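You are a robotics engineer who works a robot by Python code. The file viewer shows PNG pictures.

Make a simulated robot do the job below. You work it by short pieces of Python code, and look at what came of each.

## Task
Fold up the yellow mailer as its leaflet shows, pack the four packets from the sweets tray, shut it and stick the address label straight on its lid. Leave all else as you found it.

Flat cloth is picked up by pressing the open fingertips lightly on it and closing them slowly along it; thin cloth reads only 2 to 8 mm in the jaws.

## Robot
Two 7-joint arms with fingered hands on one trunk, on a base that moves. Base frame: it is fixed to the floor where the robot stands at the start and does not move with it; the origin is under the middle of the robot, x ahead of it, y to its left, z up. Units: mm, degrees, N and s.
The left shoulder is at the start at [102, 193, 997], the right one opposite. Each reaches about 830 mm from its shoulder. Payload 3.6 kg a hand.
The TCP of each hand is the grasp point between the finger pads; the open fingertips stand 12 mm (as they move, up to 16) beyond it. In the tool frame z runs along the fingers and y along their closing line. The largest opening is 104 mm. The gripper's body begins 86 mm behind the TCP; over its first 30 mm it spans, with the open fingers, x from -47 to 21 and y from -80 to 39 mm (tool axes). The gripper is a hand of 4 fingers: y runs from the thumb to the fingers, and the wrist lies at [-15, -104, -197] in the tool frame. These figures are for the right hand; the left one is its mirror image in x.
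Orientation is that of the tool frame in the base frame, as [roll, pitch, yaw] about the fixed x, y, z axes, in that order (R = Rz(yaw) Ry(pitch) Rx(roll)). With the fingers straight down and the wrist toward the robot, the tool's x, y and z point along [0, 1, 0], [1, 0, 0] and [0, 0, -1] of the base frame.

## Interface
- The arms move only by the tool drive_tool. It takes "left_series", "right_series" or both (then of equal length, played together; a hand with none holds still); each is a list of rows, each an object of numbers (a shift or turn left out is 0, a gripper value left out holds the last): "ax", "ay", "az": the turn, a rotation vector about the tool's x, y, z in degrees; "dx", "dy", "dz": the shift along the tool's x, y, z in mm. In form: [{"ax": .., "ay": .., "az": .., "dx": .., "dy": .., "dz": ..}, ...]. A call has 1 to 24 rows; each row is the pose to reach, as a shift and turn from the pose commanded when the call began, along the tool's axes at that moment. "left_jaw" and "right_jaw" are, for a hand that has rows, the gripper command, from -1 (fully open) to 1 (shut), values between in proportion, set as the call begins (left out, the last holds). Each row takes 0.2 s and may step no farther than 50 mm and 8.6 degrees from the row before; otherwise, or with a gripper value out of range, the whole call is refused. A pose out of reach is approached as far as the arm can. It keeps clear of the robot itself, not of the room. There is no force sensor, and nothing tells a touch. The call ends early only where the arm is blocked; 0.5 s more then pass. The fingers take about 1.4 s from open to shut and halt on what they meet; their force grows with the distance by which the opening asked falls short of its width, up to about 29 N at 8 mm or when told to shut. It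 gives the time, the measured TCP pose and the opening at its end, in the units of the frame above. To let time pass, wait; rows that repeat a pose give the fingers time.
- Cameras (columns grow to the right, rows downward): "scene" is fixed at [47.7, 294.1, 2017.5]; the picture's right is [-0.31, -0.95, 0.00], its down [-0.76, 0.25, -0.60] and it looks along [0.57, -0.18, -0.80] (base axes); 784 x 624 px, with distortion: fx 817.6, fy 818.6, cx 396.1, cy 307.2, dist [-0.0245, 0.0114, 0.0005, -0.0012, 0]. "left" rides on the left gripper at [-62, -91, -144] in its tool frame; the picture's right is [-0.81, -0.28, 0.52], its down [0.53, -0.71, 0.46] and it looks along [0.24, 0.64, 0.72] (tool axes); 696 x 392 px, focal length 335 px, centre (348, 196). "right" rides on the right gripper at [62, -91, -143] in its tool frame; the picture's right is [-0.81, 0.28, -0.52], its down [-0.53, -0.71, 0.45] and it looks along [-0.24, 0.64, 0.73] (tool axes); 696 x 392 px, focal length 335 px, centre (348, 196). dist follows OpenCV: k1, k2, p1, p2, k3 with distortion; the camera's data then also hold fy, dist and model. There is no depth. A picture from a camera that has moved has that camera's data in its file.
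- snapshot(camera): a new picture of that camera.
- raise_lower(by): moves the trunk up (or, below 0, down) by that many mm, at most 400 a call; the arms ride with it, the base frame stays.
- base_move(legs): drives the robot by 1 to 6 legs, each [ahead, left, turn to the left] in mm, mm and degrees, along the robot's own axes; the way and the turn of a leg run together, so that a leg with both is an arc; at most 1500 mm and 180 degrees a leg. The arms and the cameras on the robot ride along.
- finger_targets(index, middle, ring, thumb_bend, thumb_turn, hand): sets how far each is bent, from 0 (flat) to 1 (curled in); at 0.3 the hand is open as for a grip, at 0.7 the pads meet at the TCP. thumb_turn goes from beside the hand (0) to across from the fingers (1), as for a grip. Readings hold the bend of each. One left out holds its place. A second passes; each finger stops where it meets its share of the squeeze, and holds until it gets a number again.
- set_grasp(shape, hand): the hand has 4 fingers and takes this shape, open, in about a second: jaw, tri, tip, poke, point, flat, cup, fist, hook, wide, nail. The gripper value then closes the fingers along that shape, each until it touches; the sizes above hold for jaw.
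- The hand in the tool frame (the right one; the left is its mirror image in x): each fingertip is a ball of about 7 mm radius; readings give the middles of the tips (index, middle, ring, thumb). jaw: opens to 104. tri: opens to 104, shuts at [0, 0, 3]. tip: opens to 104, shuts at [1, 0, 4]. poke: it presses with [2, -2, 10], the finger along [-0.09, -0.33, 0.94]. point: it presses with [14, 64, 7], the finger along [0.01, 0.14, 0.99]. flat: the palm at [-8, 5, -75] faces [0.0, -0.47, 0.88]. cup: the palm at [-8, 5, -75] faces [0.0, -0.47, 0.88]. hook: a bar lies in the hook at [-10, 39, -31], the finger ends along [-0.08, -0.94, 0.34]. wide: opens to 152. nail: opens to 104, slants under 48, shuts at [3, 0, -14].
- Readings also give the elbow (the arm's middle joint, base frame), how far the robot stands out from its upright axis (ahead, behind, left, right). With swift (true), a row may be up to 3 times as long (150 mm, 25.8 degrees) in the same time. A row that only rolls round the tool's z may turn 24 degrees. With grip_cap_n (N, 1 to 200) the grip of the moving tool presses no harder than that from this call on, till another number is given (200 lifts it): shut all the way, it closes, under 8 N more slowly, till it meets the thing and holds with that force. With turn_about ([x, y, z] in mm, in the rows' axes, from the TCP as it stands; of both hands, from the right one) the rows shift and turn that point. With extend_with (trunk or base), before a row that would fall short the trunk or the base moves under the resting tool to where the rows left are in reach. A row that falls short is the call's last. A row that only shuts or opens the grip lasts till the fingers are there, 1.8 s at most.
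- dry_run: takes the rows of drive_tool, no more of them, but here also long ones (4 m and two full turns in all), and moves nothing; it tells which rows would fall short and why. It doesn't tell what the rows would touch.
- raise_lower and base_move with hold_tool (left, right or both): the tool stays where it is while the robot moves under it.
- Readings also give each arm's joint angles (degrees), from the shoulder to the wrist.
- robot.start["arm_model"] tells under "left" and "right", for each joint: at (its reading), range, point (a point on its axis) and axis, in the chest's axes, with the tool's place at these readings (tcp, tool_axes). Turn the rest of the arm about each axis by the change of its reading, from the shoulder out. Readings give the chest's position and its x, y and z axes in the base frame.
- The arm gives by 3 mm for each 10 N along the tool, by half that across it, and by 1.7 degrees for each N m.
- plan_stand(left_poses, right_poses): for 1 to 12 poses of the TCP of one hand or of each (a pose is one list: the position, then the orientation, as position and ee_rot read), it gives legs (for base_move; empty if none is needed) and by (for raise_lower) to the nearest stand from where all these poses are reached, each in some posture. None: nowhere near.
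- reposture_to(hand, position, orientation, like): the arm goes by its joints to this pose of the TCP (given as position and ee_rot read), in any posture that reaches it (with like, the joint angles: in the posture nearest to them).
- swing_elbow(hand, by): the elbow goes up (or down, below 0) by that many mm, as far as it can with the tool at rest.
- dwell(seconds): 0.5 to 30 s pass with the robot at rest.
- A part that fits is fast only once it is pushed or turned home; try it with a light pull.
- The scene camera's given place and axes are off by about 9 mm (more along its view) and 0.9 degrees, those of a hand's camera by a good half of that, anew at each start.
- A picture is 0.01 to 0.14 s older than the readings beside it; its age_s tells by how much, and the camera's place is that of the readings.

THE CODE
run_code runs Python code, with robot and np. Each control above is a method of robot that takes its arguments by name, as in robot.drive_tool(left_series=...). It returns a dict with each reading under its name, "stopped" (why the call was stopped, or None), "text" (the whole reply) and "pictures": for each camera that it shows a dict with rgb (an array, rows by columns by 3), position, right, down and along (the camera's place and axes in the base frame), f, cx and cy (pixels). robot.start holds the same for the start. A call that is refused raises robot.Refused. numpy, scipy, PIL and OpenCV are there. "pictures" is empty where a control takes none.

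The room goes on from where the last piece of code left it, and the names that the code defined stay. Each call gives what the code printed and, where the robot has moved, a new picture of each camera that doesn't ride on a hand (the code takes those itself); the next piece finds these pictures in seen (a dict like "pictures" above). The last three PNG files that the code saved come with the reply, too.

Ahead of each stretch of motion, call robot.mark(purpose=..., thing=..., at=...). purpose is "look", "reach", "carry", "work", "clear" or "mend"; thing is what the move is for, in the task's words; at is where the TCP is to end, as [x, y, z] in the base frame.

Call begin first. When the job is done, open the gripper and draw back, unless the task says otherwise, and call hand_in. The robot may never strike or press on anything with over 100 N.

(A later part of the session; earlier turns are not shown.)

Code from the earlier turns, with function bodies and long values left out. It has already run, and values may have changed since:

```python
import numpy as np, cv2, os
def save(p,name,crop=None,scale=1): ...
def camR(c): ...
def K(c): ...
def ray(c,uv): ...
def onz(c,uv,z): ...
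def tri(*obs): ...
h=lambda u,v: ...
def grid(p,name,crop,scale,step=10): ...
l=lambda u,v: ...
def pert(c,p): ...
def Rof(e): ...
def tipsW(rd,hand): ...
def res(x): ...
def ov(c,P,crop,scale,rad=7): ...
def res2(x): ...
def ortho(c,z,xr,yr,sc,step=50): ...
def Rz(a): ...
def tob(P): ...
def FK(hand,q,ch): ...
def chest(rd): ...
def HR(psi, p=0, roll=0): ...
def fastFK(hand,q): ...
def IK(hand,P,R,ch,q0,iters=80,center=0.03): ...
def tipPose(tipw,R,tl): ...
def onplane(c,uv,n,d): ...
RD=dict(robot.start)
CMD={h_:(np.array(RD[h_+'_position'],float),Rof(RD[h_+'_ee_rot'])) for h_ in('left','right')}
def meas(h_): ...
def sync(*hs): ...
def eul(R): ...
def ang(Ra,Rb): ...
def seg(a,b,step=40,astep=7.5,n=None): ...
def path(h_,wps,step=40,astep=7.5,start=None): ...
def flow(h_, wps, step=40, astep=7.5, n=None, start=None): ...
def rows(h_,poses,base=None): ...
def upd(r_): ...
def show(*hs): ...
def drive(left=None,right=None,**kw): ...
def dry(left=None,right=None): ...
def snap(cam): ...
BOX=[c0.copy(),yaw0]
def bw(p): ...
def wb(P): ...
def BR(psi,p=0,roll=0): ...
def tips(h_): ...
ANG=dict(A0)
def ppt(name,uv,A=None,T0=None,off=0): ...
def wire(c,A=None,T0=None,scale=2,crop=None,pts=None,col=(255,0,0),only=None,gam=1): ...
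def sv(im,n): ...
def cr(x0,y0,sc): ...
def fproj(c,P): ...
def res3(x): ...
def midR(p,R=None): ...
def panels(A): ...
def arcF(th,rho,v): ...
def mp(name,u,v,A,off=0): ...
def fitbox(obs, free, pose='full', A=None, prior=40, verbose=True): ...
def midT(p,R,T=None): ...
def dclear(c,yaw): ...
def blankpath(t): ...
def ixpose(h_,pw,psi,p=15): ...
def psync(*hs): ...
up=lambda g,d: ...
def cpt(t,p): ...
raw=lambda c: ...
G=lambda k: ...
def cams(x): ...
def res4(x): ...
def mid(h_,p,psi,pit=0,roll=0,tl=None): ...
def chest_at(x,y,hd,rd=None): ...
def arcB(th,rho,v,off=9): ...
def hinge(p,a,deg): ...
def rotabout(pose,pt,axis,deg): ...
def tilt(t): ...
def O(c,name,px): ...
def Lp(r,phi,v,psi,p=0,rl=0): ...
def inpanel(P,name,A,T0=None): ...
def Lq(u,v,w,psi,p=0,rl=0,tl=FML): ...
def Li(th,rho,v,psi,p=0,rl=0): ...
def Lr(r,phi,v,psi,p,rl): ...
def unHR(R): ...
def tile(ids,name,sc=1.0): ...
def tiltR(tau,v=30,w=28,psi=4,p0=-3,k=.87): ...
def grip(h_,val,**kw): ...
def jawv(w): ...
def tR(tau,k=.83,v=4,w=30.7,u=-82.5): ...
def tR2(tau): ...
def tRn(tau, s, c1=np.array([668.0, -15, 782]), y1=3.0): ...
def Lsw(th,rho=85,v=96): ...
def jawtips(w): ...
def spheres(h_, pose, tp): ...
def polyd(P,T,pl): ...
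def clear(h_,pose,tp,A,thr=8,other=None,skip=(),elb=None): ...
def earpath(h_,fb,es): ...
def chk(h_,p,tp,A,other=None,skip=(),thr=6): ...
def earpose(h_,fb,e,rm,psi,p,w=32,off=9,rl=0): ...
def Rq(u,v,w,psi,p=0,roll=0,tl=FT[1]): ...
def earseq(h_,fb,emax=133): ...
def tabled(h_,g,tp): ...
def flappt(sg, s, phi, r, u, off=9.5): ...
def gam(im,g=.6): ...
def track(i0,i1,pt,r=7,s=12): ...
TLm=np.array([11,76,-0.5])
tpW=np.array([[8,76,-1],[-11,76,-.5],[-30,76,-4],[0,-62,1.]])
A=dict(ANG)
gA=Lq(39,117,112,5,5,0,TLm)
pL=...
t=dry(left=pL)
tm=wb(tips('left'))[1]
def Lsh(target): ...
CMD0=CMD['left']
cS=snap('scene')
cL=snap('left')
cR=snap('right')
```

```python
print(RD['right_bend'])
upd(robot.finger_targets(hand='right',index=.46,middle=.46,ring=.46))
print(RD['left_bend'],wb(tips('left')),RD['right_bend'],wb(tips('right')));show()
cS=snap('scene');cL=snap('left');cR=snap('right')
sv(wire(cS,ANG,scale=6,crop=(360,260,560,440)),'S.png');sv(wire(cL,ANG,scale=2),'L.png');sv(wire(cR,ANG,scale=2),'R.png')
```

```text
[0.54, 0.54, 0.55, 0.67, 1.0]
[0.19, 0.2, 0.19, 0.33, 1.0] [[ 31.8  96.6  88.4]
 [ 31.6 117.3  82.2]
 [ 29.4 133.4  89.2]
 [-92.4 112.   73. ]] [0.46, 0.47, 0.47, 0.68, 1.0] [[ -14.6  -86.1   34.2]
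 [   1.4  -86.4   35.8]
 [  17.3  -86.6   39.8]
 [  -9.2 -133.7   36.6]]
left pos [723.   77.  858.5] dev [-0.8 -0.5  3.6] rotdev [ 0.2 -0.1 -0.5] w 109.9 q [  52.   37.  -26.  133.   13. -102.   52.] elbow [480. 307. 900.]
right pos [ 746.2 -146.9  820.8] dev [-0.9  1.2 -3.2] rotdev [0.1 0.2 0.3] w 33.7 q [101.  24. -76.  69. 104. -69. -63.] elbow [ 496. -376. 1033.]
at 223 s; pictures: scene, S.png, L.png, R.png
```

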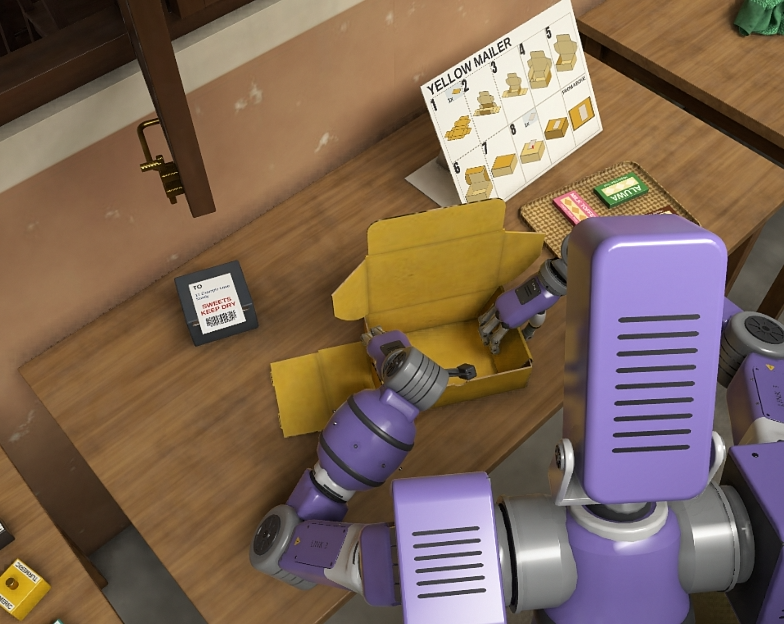

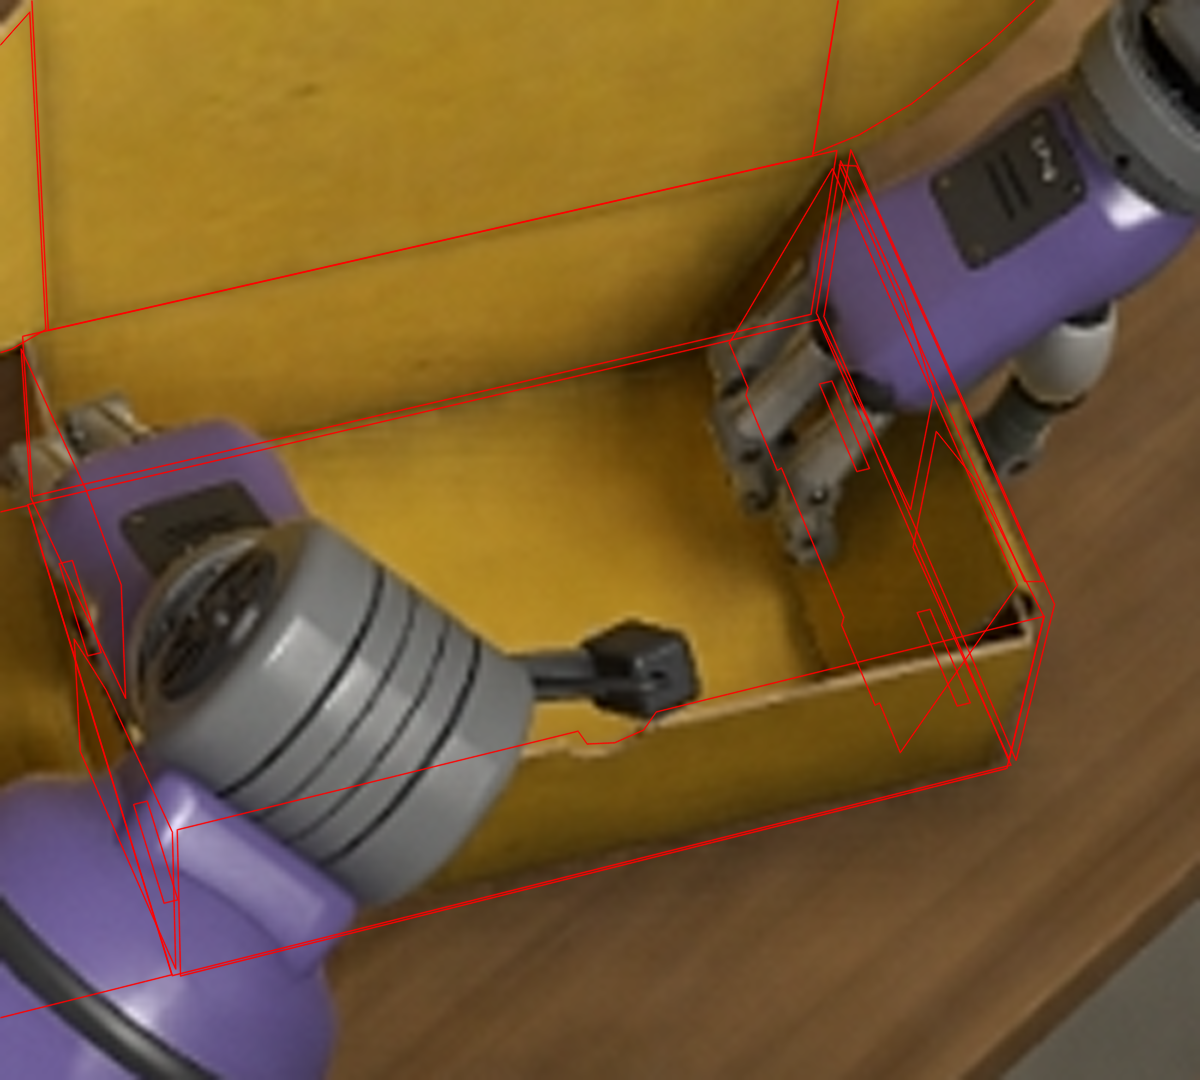

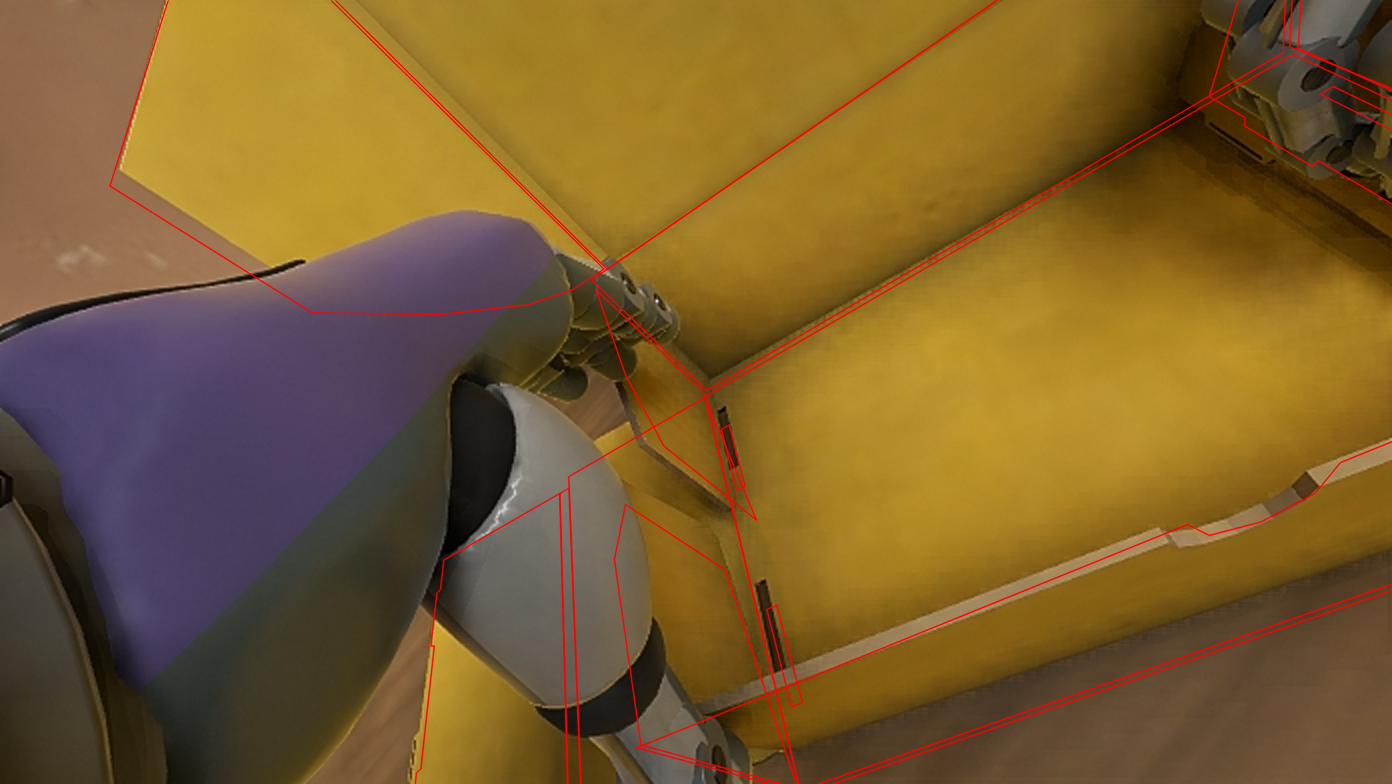

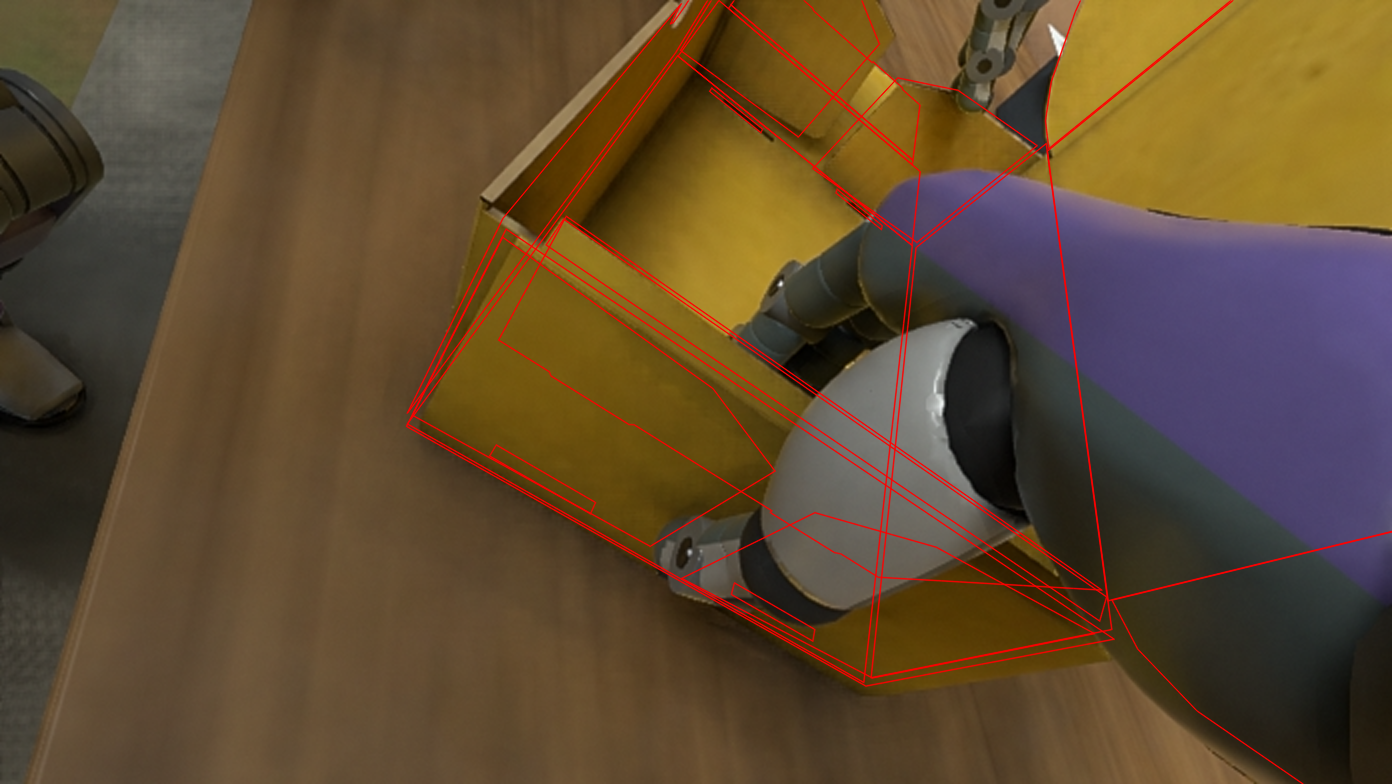

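```python
upd(robot.finger_targets(hand='left',thumb_bend=.55))
print(RD['left_bend'],RD['left_fingertips'],wb(tips('left')));show()
cS=snap('scene');cL=snap('left');cR=snap('right')
sv(wire(cS,ANG,scale=6,crop=(360,260,560,440)),'S.png');sv(wire(cL,ANG,scale=2),'L.png');sv(wire(cR,ANG,scale=2),'R.png')
```

```text
[0.19, 0.19, 0.19, 0.32, 1.0] [[-7.5, 74.9, -5.3], [9.2, 77.3, 0.1], [29.4, 75.4, -5.9], [9.2, -45.2, 2.9]] [[ 32.4  98.1  87.3]
 [ 33.9 115.   82.1]
 [ 29.9 134.9  87.9]
 [-87.5 105.3  68.8]]
left pos [723.6  78.3 857.6] dev [-0.2  0.8  2.7] rotdev [-0.   0.1 -0.4] w 105.2 q [  52.   37.  -26.  133.   13. -102.   52.] elbow [482. 308. 902.]
right pos [ 746.1 -147.   821. ] dev [-1.   1.1 -3. ] rotdev [0.1 0.2 0.2] w 34.7 q [101.  24. -76.  69. 104. -69. -63.] elbow [ 496. -376. 1033.]
at 225 s; pictures: scene, S.png, L.png, R.png
```

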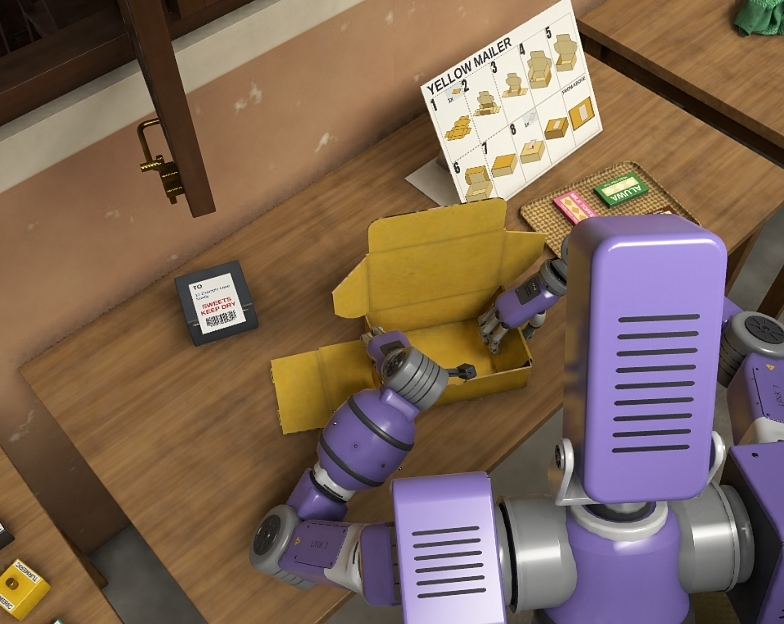

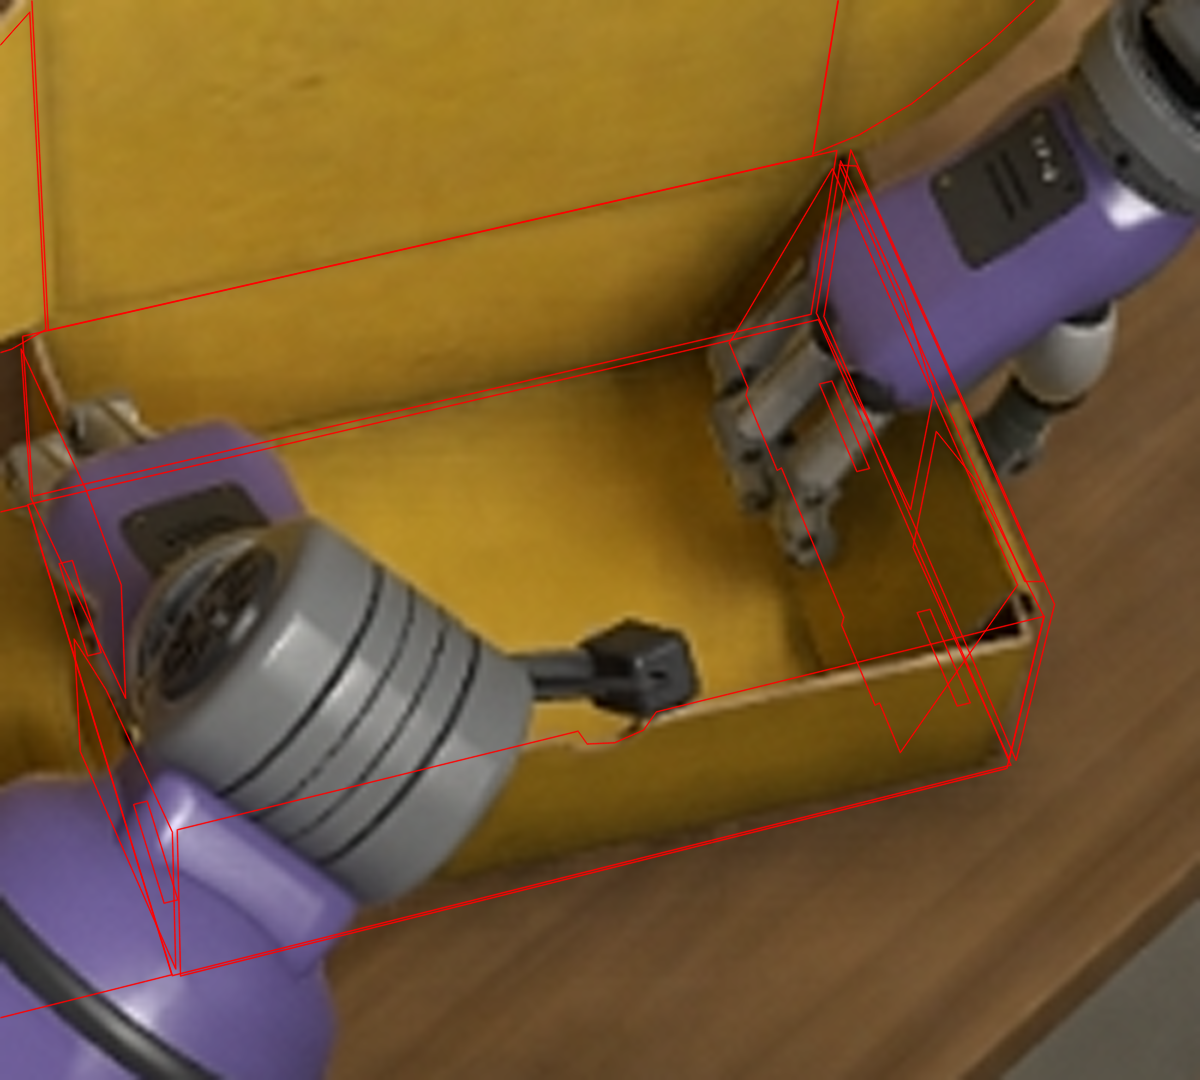

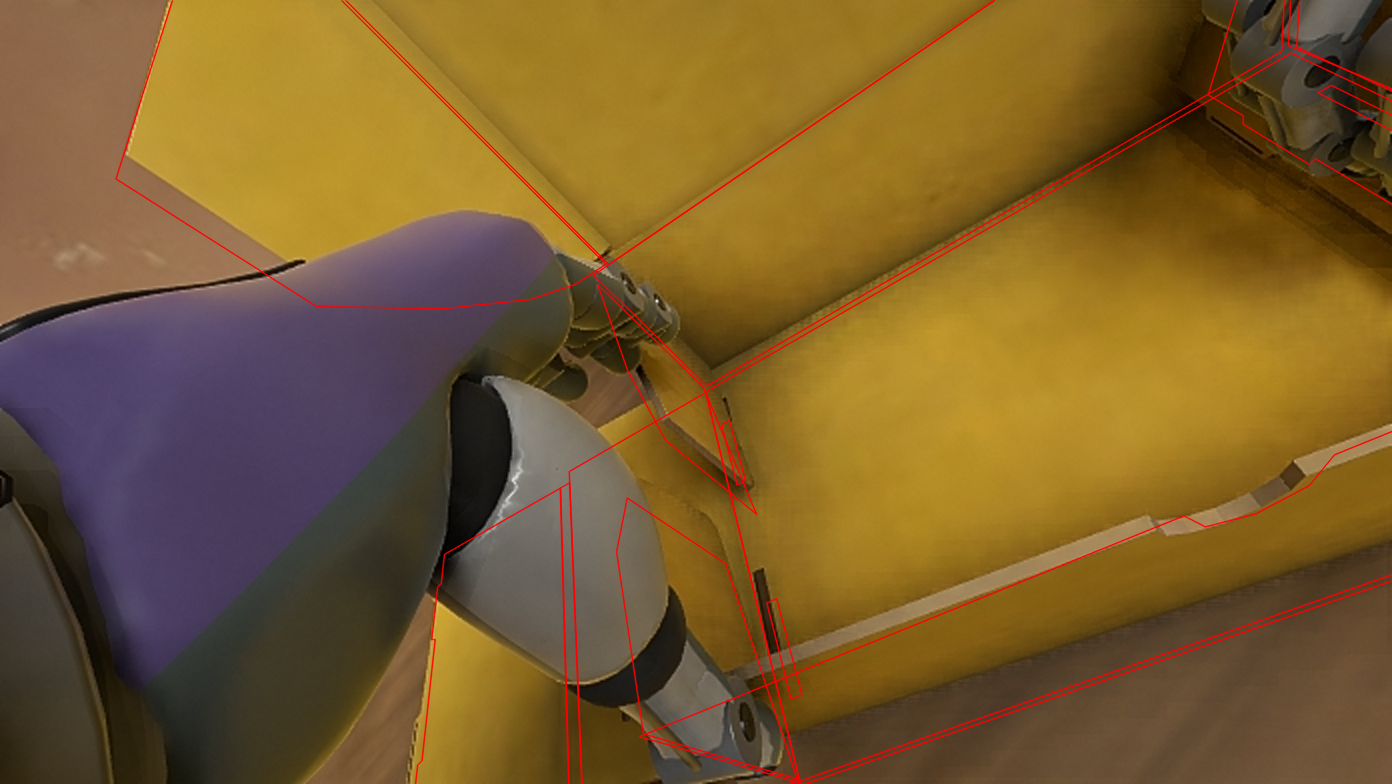

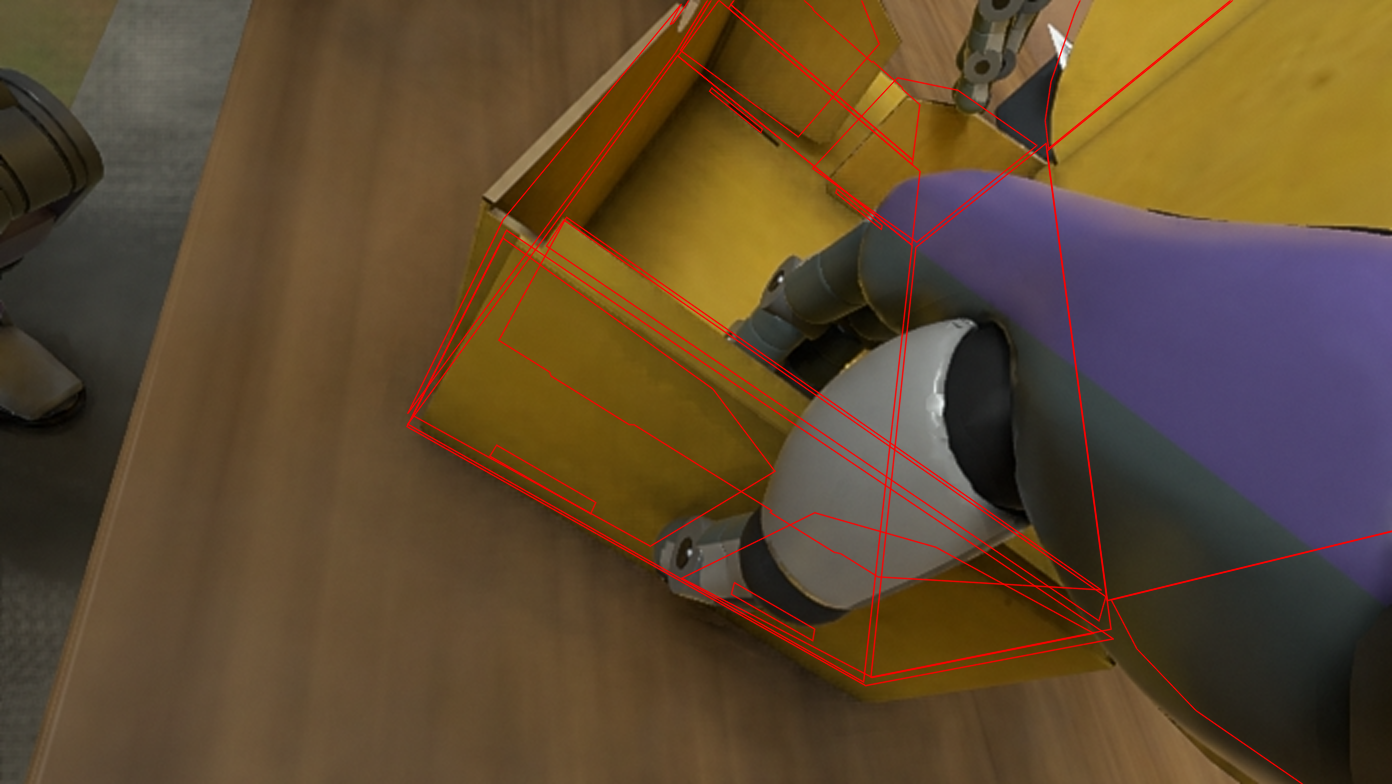

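```python
BOXo=[BOX[0].copy(),BOX[1]]
def turnbox(piv,deg,d=(0,0,0)):
    P=bw(piv);BOX[0]=P+Rz(deg)@(BOX[0]-P);BOX[1]=BOX[1]+deg;BOX[0]=bw(d)
turnbox([-9,-125,0],-2.0,(0.5,0,0))
ANG.update(F=86,B=90,eBL=95,p1R=60,p2R=93)
sv(wire(cS,ANG,scale=6,crop=(360,260,560,440)),'S.png');sv(wire(cL,ANG,scale=4,crop=(250,100,560,392)),'L.png');sv(wire(cR,ANG,scale=2),'R.png')
print(wb(tips('left')),wb(tips('right')))
```

```text
[[ 24.1  99.4  87.3]
 [ 25.  116.3  82.1]
 [ 20.3 136.1  87.9]
 [-96.  102.4  68.8]] [[ -17.2  -85.6   36.3]
 [  -0.7  -85.6   36. ]
 [  15.4  -85.8   40. ]
 [  -9.5 -135.8   36.3]]
at 225 s; pictures: S.png, L.png, R.png
```

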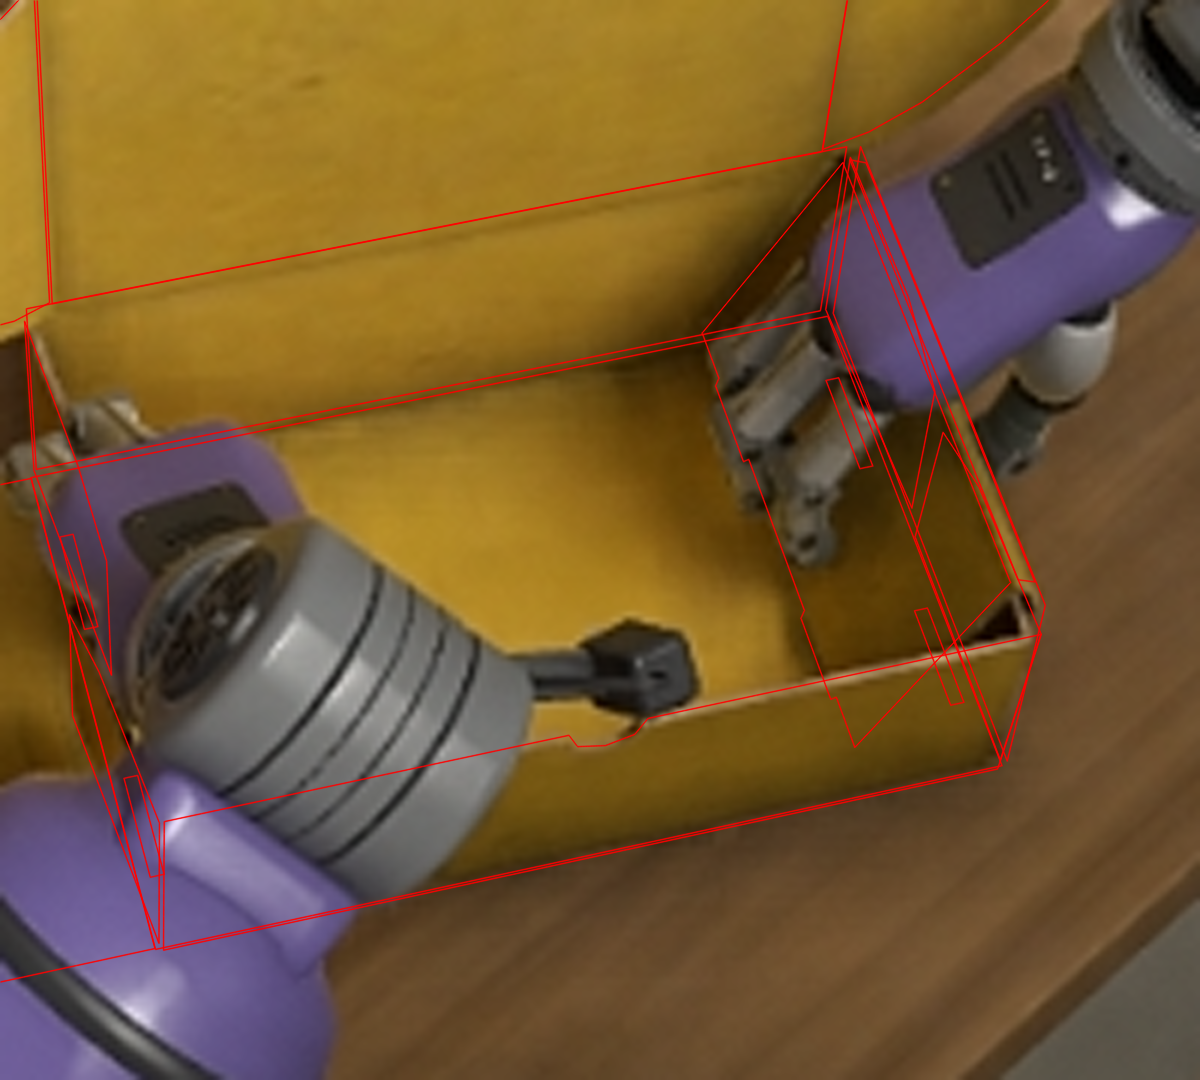

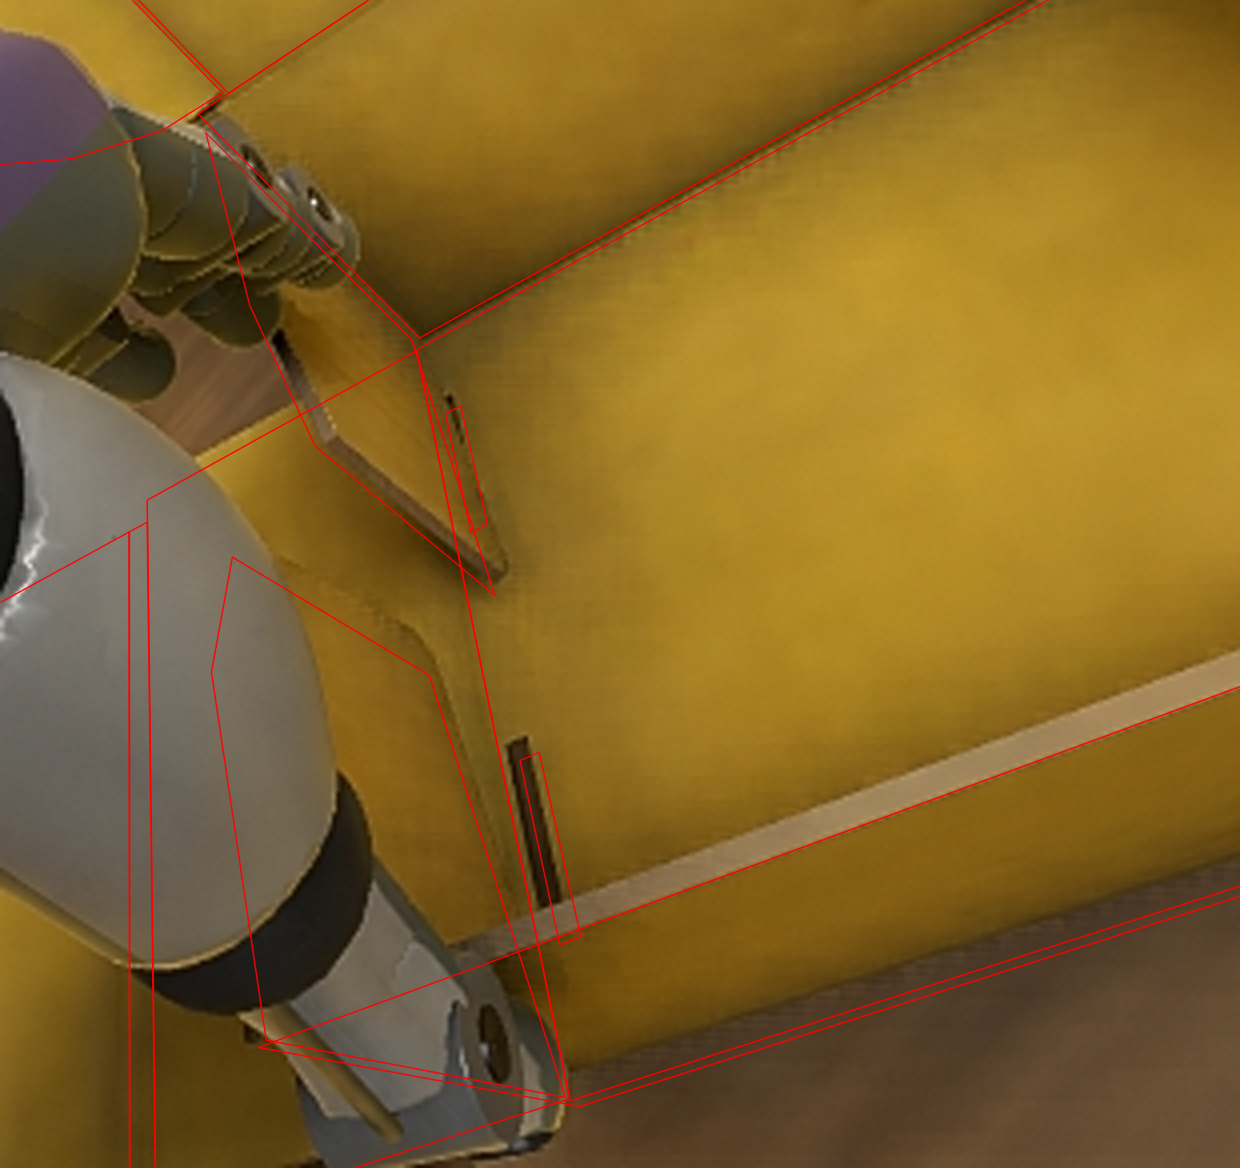

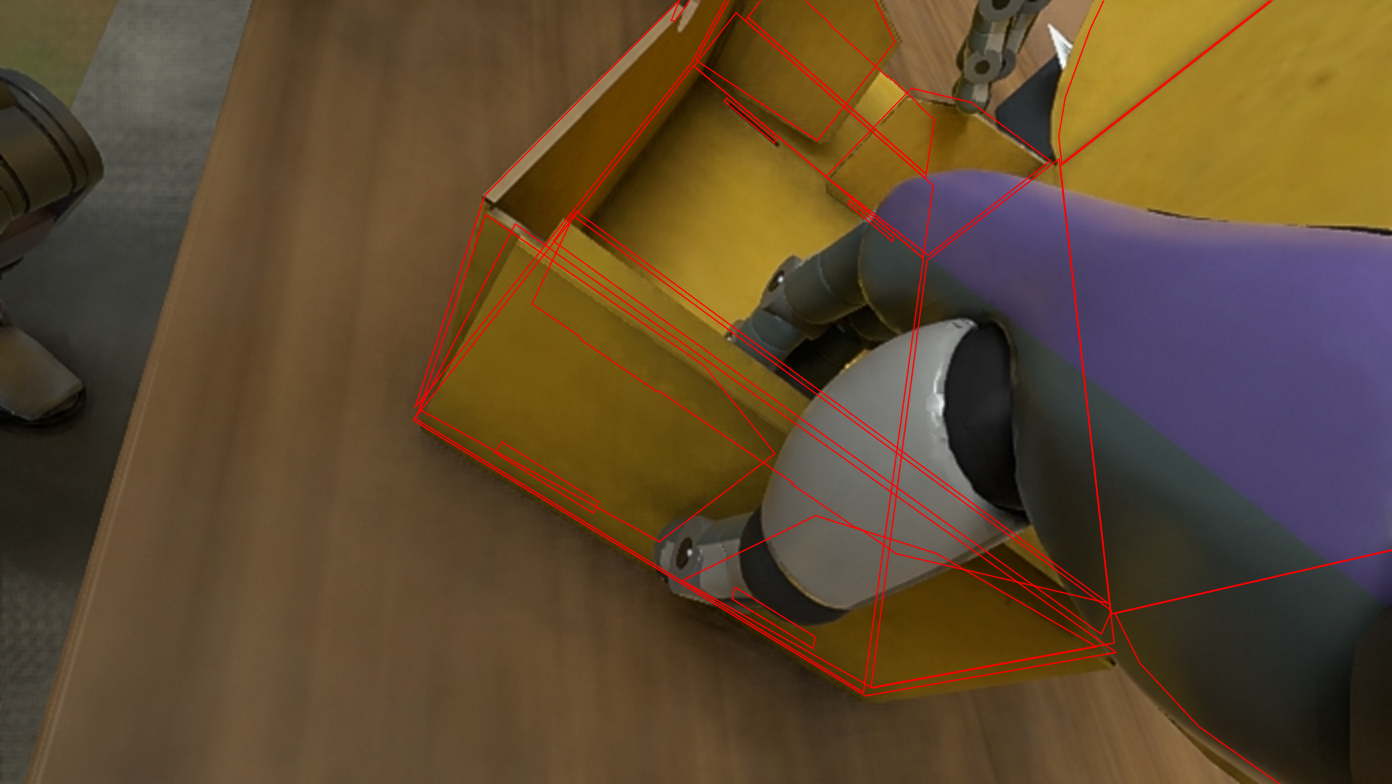

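```python
g=(CMD['left'][0]+Rz(BOX[1])@np.array([0,-.5,-6.5]),CMD['left'][1])
drive(left=seg(CMD['left'],g,n=2));show('left');print(wb(tips('left')))
upd(robot.finger_targets(hand='left',thumb_bend=.63))
print(RD['left_bend'],RD['left_fingertips'],wb(tips('left')));show()
cS=snap('scene');cL=snap('left');cR=snap('right')
sv(wire(cS,ANG,scale=6,crop=(360,260,560,440)),'S.png');sv(wire(cL,ANG,scale=2),'L.png');sv(wire(cR,ANG,scale=2),'R.png')
```

```text
left pos [724.5  78.7 849.6] dev [0.7 1.7 1.2] rotdev [ 0.1  0.1 -0.3] w 103.6 q [  51.   37.  -27.  132.   13. -101.   52.] elbow [478. 309. 899.]
[[ 25.  100.   79.3]
 [ 31.1 118.1  78.8]
 [ 21.1 136.7  80. ]
 [-92.4 102.8  59.7]]
[0.19, 0.19, 0.19, 0.32, 1.0] [[-7.5, 74.9, -5.3], [9.6, 79.8, -0.6], [29.4, 75.4, -5.9], [9.2, -37.2, 3.8]] [[ 25.   99.6  78.9]
 [ 28.3 117.2  74.7]
 [ 21.2 136.4  79.7]
 [-87.1 103.6  60.5]]
left pos [724.5  78.5 849.4] dev [0.7 1.5 1. ] rotdev [ 0.2  0.2 -0.4] w 98.0 q [  51.   37.  -26.  132.   13. -101.   52.] elbow [478. 309. 899.]
right pos [ 746.2 -146.9  821. ] dev [-0.9  1.2 -3. ] rotdev [0.1 0.2 0.2] w 35.1 q [101.  24. -76.  69. 104. -69. -63.] elbow [ 496. -376. 1033.]
at 227 s; pictures: scene, S.png, L.png, R.png
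```

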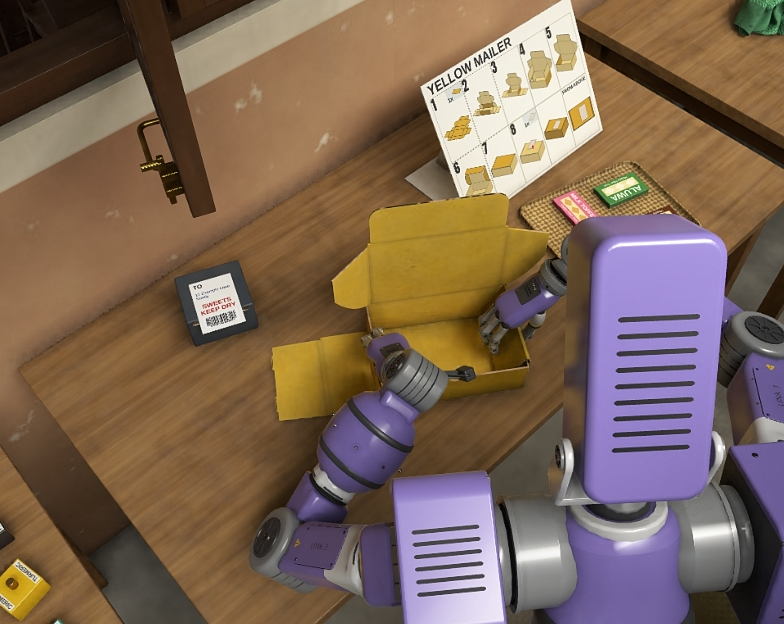

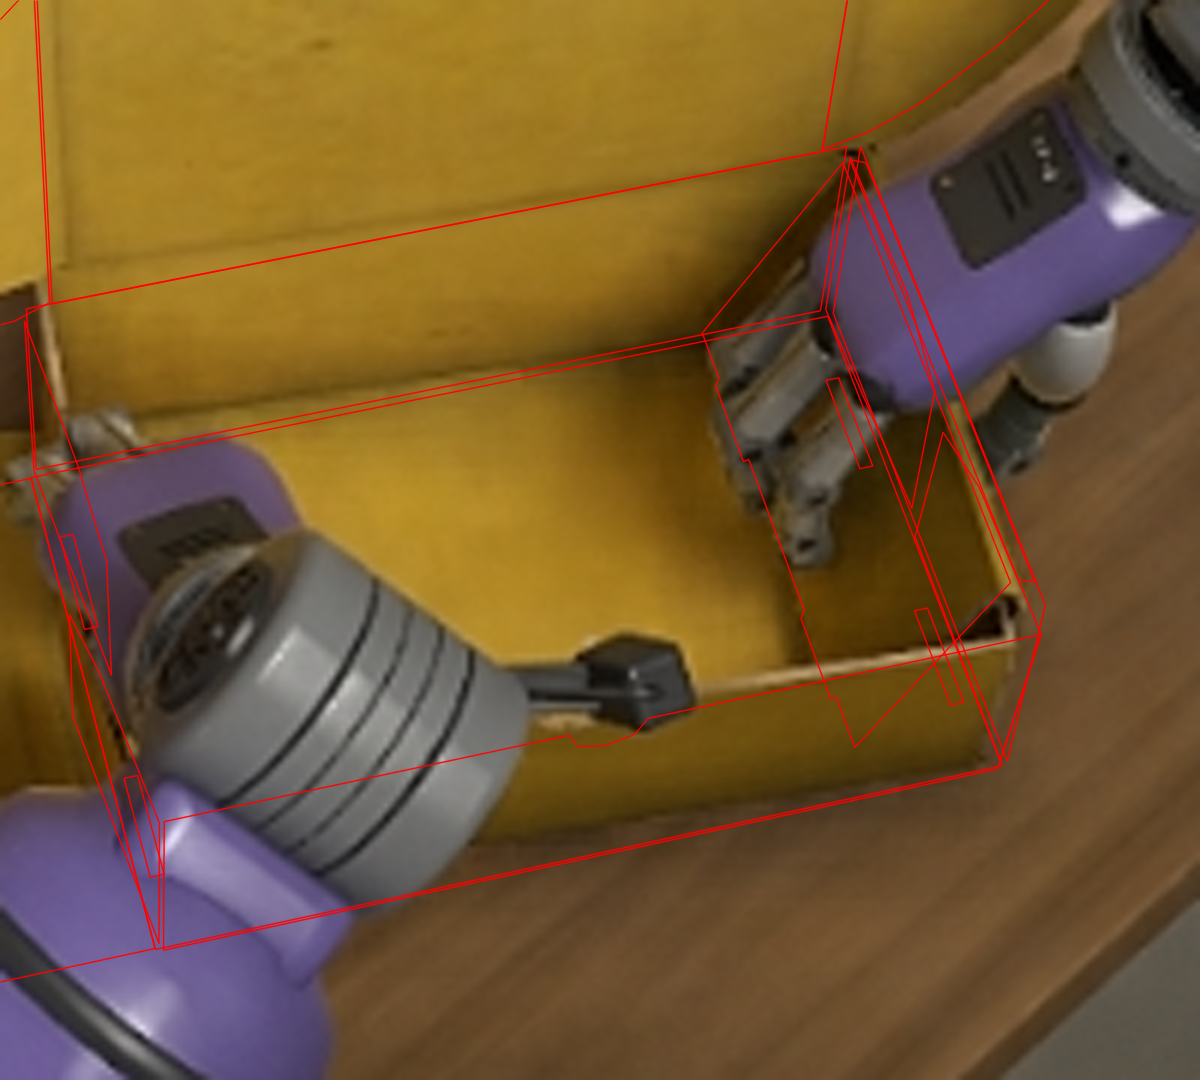

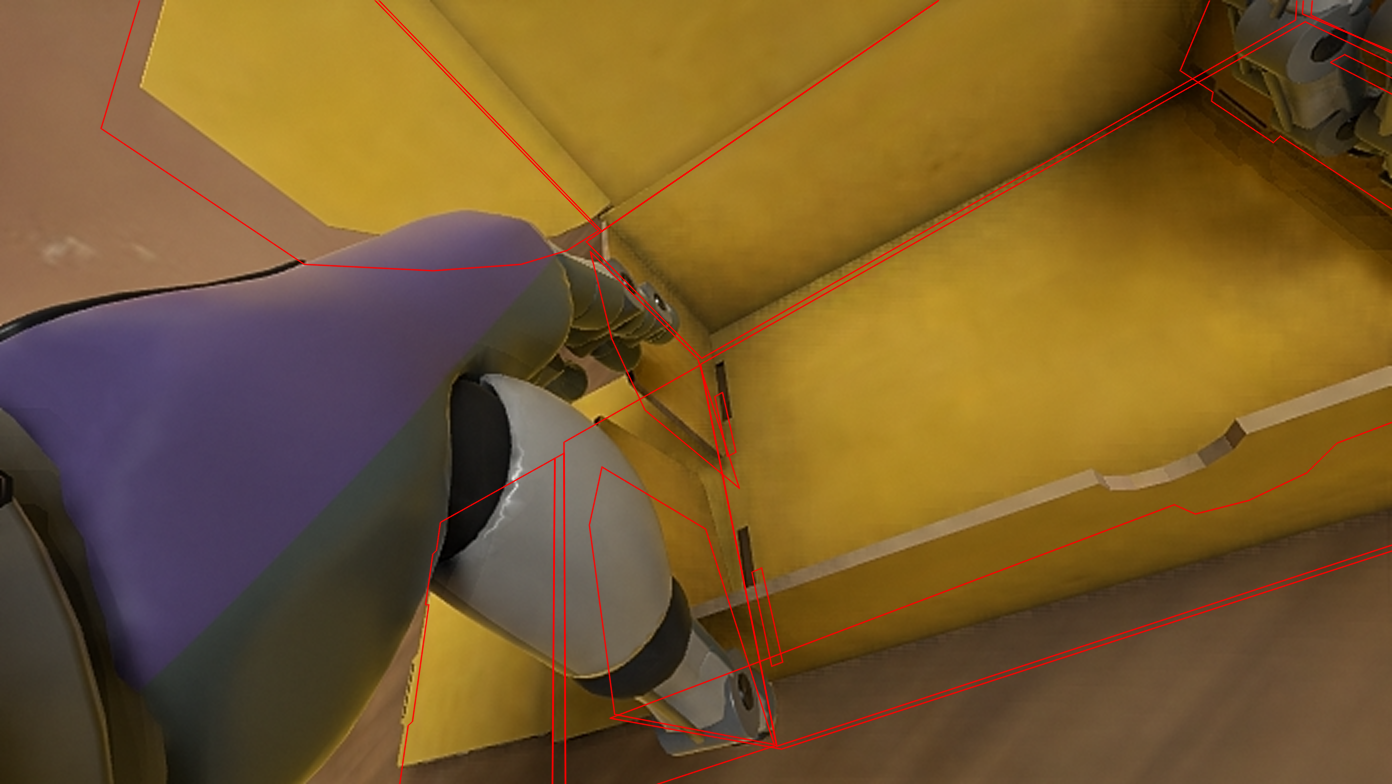

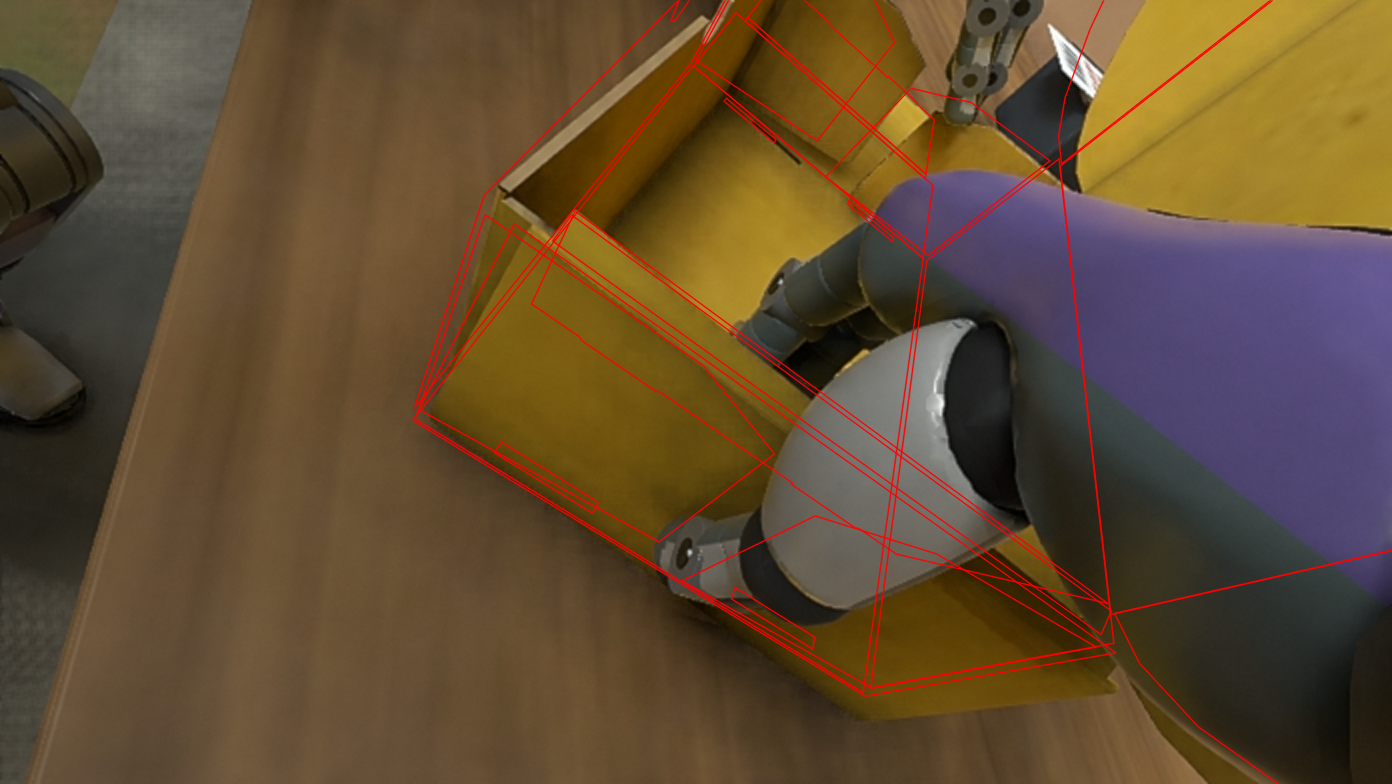

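```python
turnbox([-9,-125,0],-3.9,(0.5,0,0));ANG.update(F=87,B=89.5,eBL=90)
sv(wire(cS,ANG,scale=6,crop=(360,260,560,440)),'S.png');sv(wire(cL,ANG,scale=2),'L.png');sv(wire(cR,ANG,scale=2),'R.png')
print(BOX,wb(meas('right')[0]),wb(tips('right')))
```

```text
[array([774.9, -25.4, 782. ]), np.float64(-8.472552495734856)] [ -10.5 -124.4   39. ] [[ -20.4  -86.3   34.2]
 [  -3.7  -86.1   35.9]
 [  12.3  -84.1   40. ]
 [  -9.2 -135.7   36.3]]
at 227 s; pictures: S.png, L.png, R.png
```

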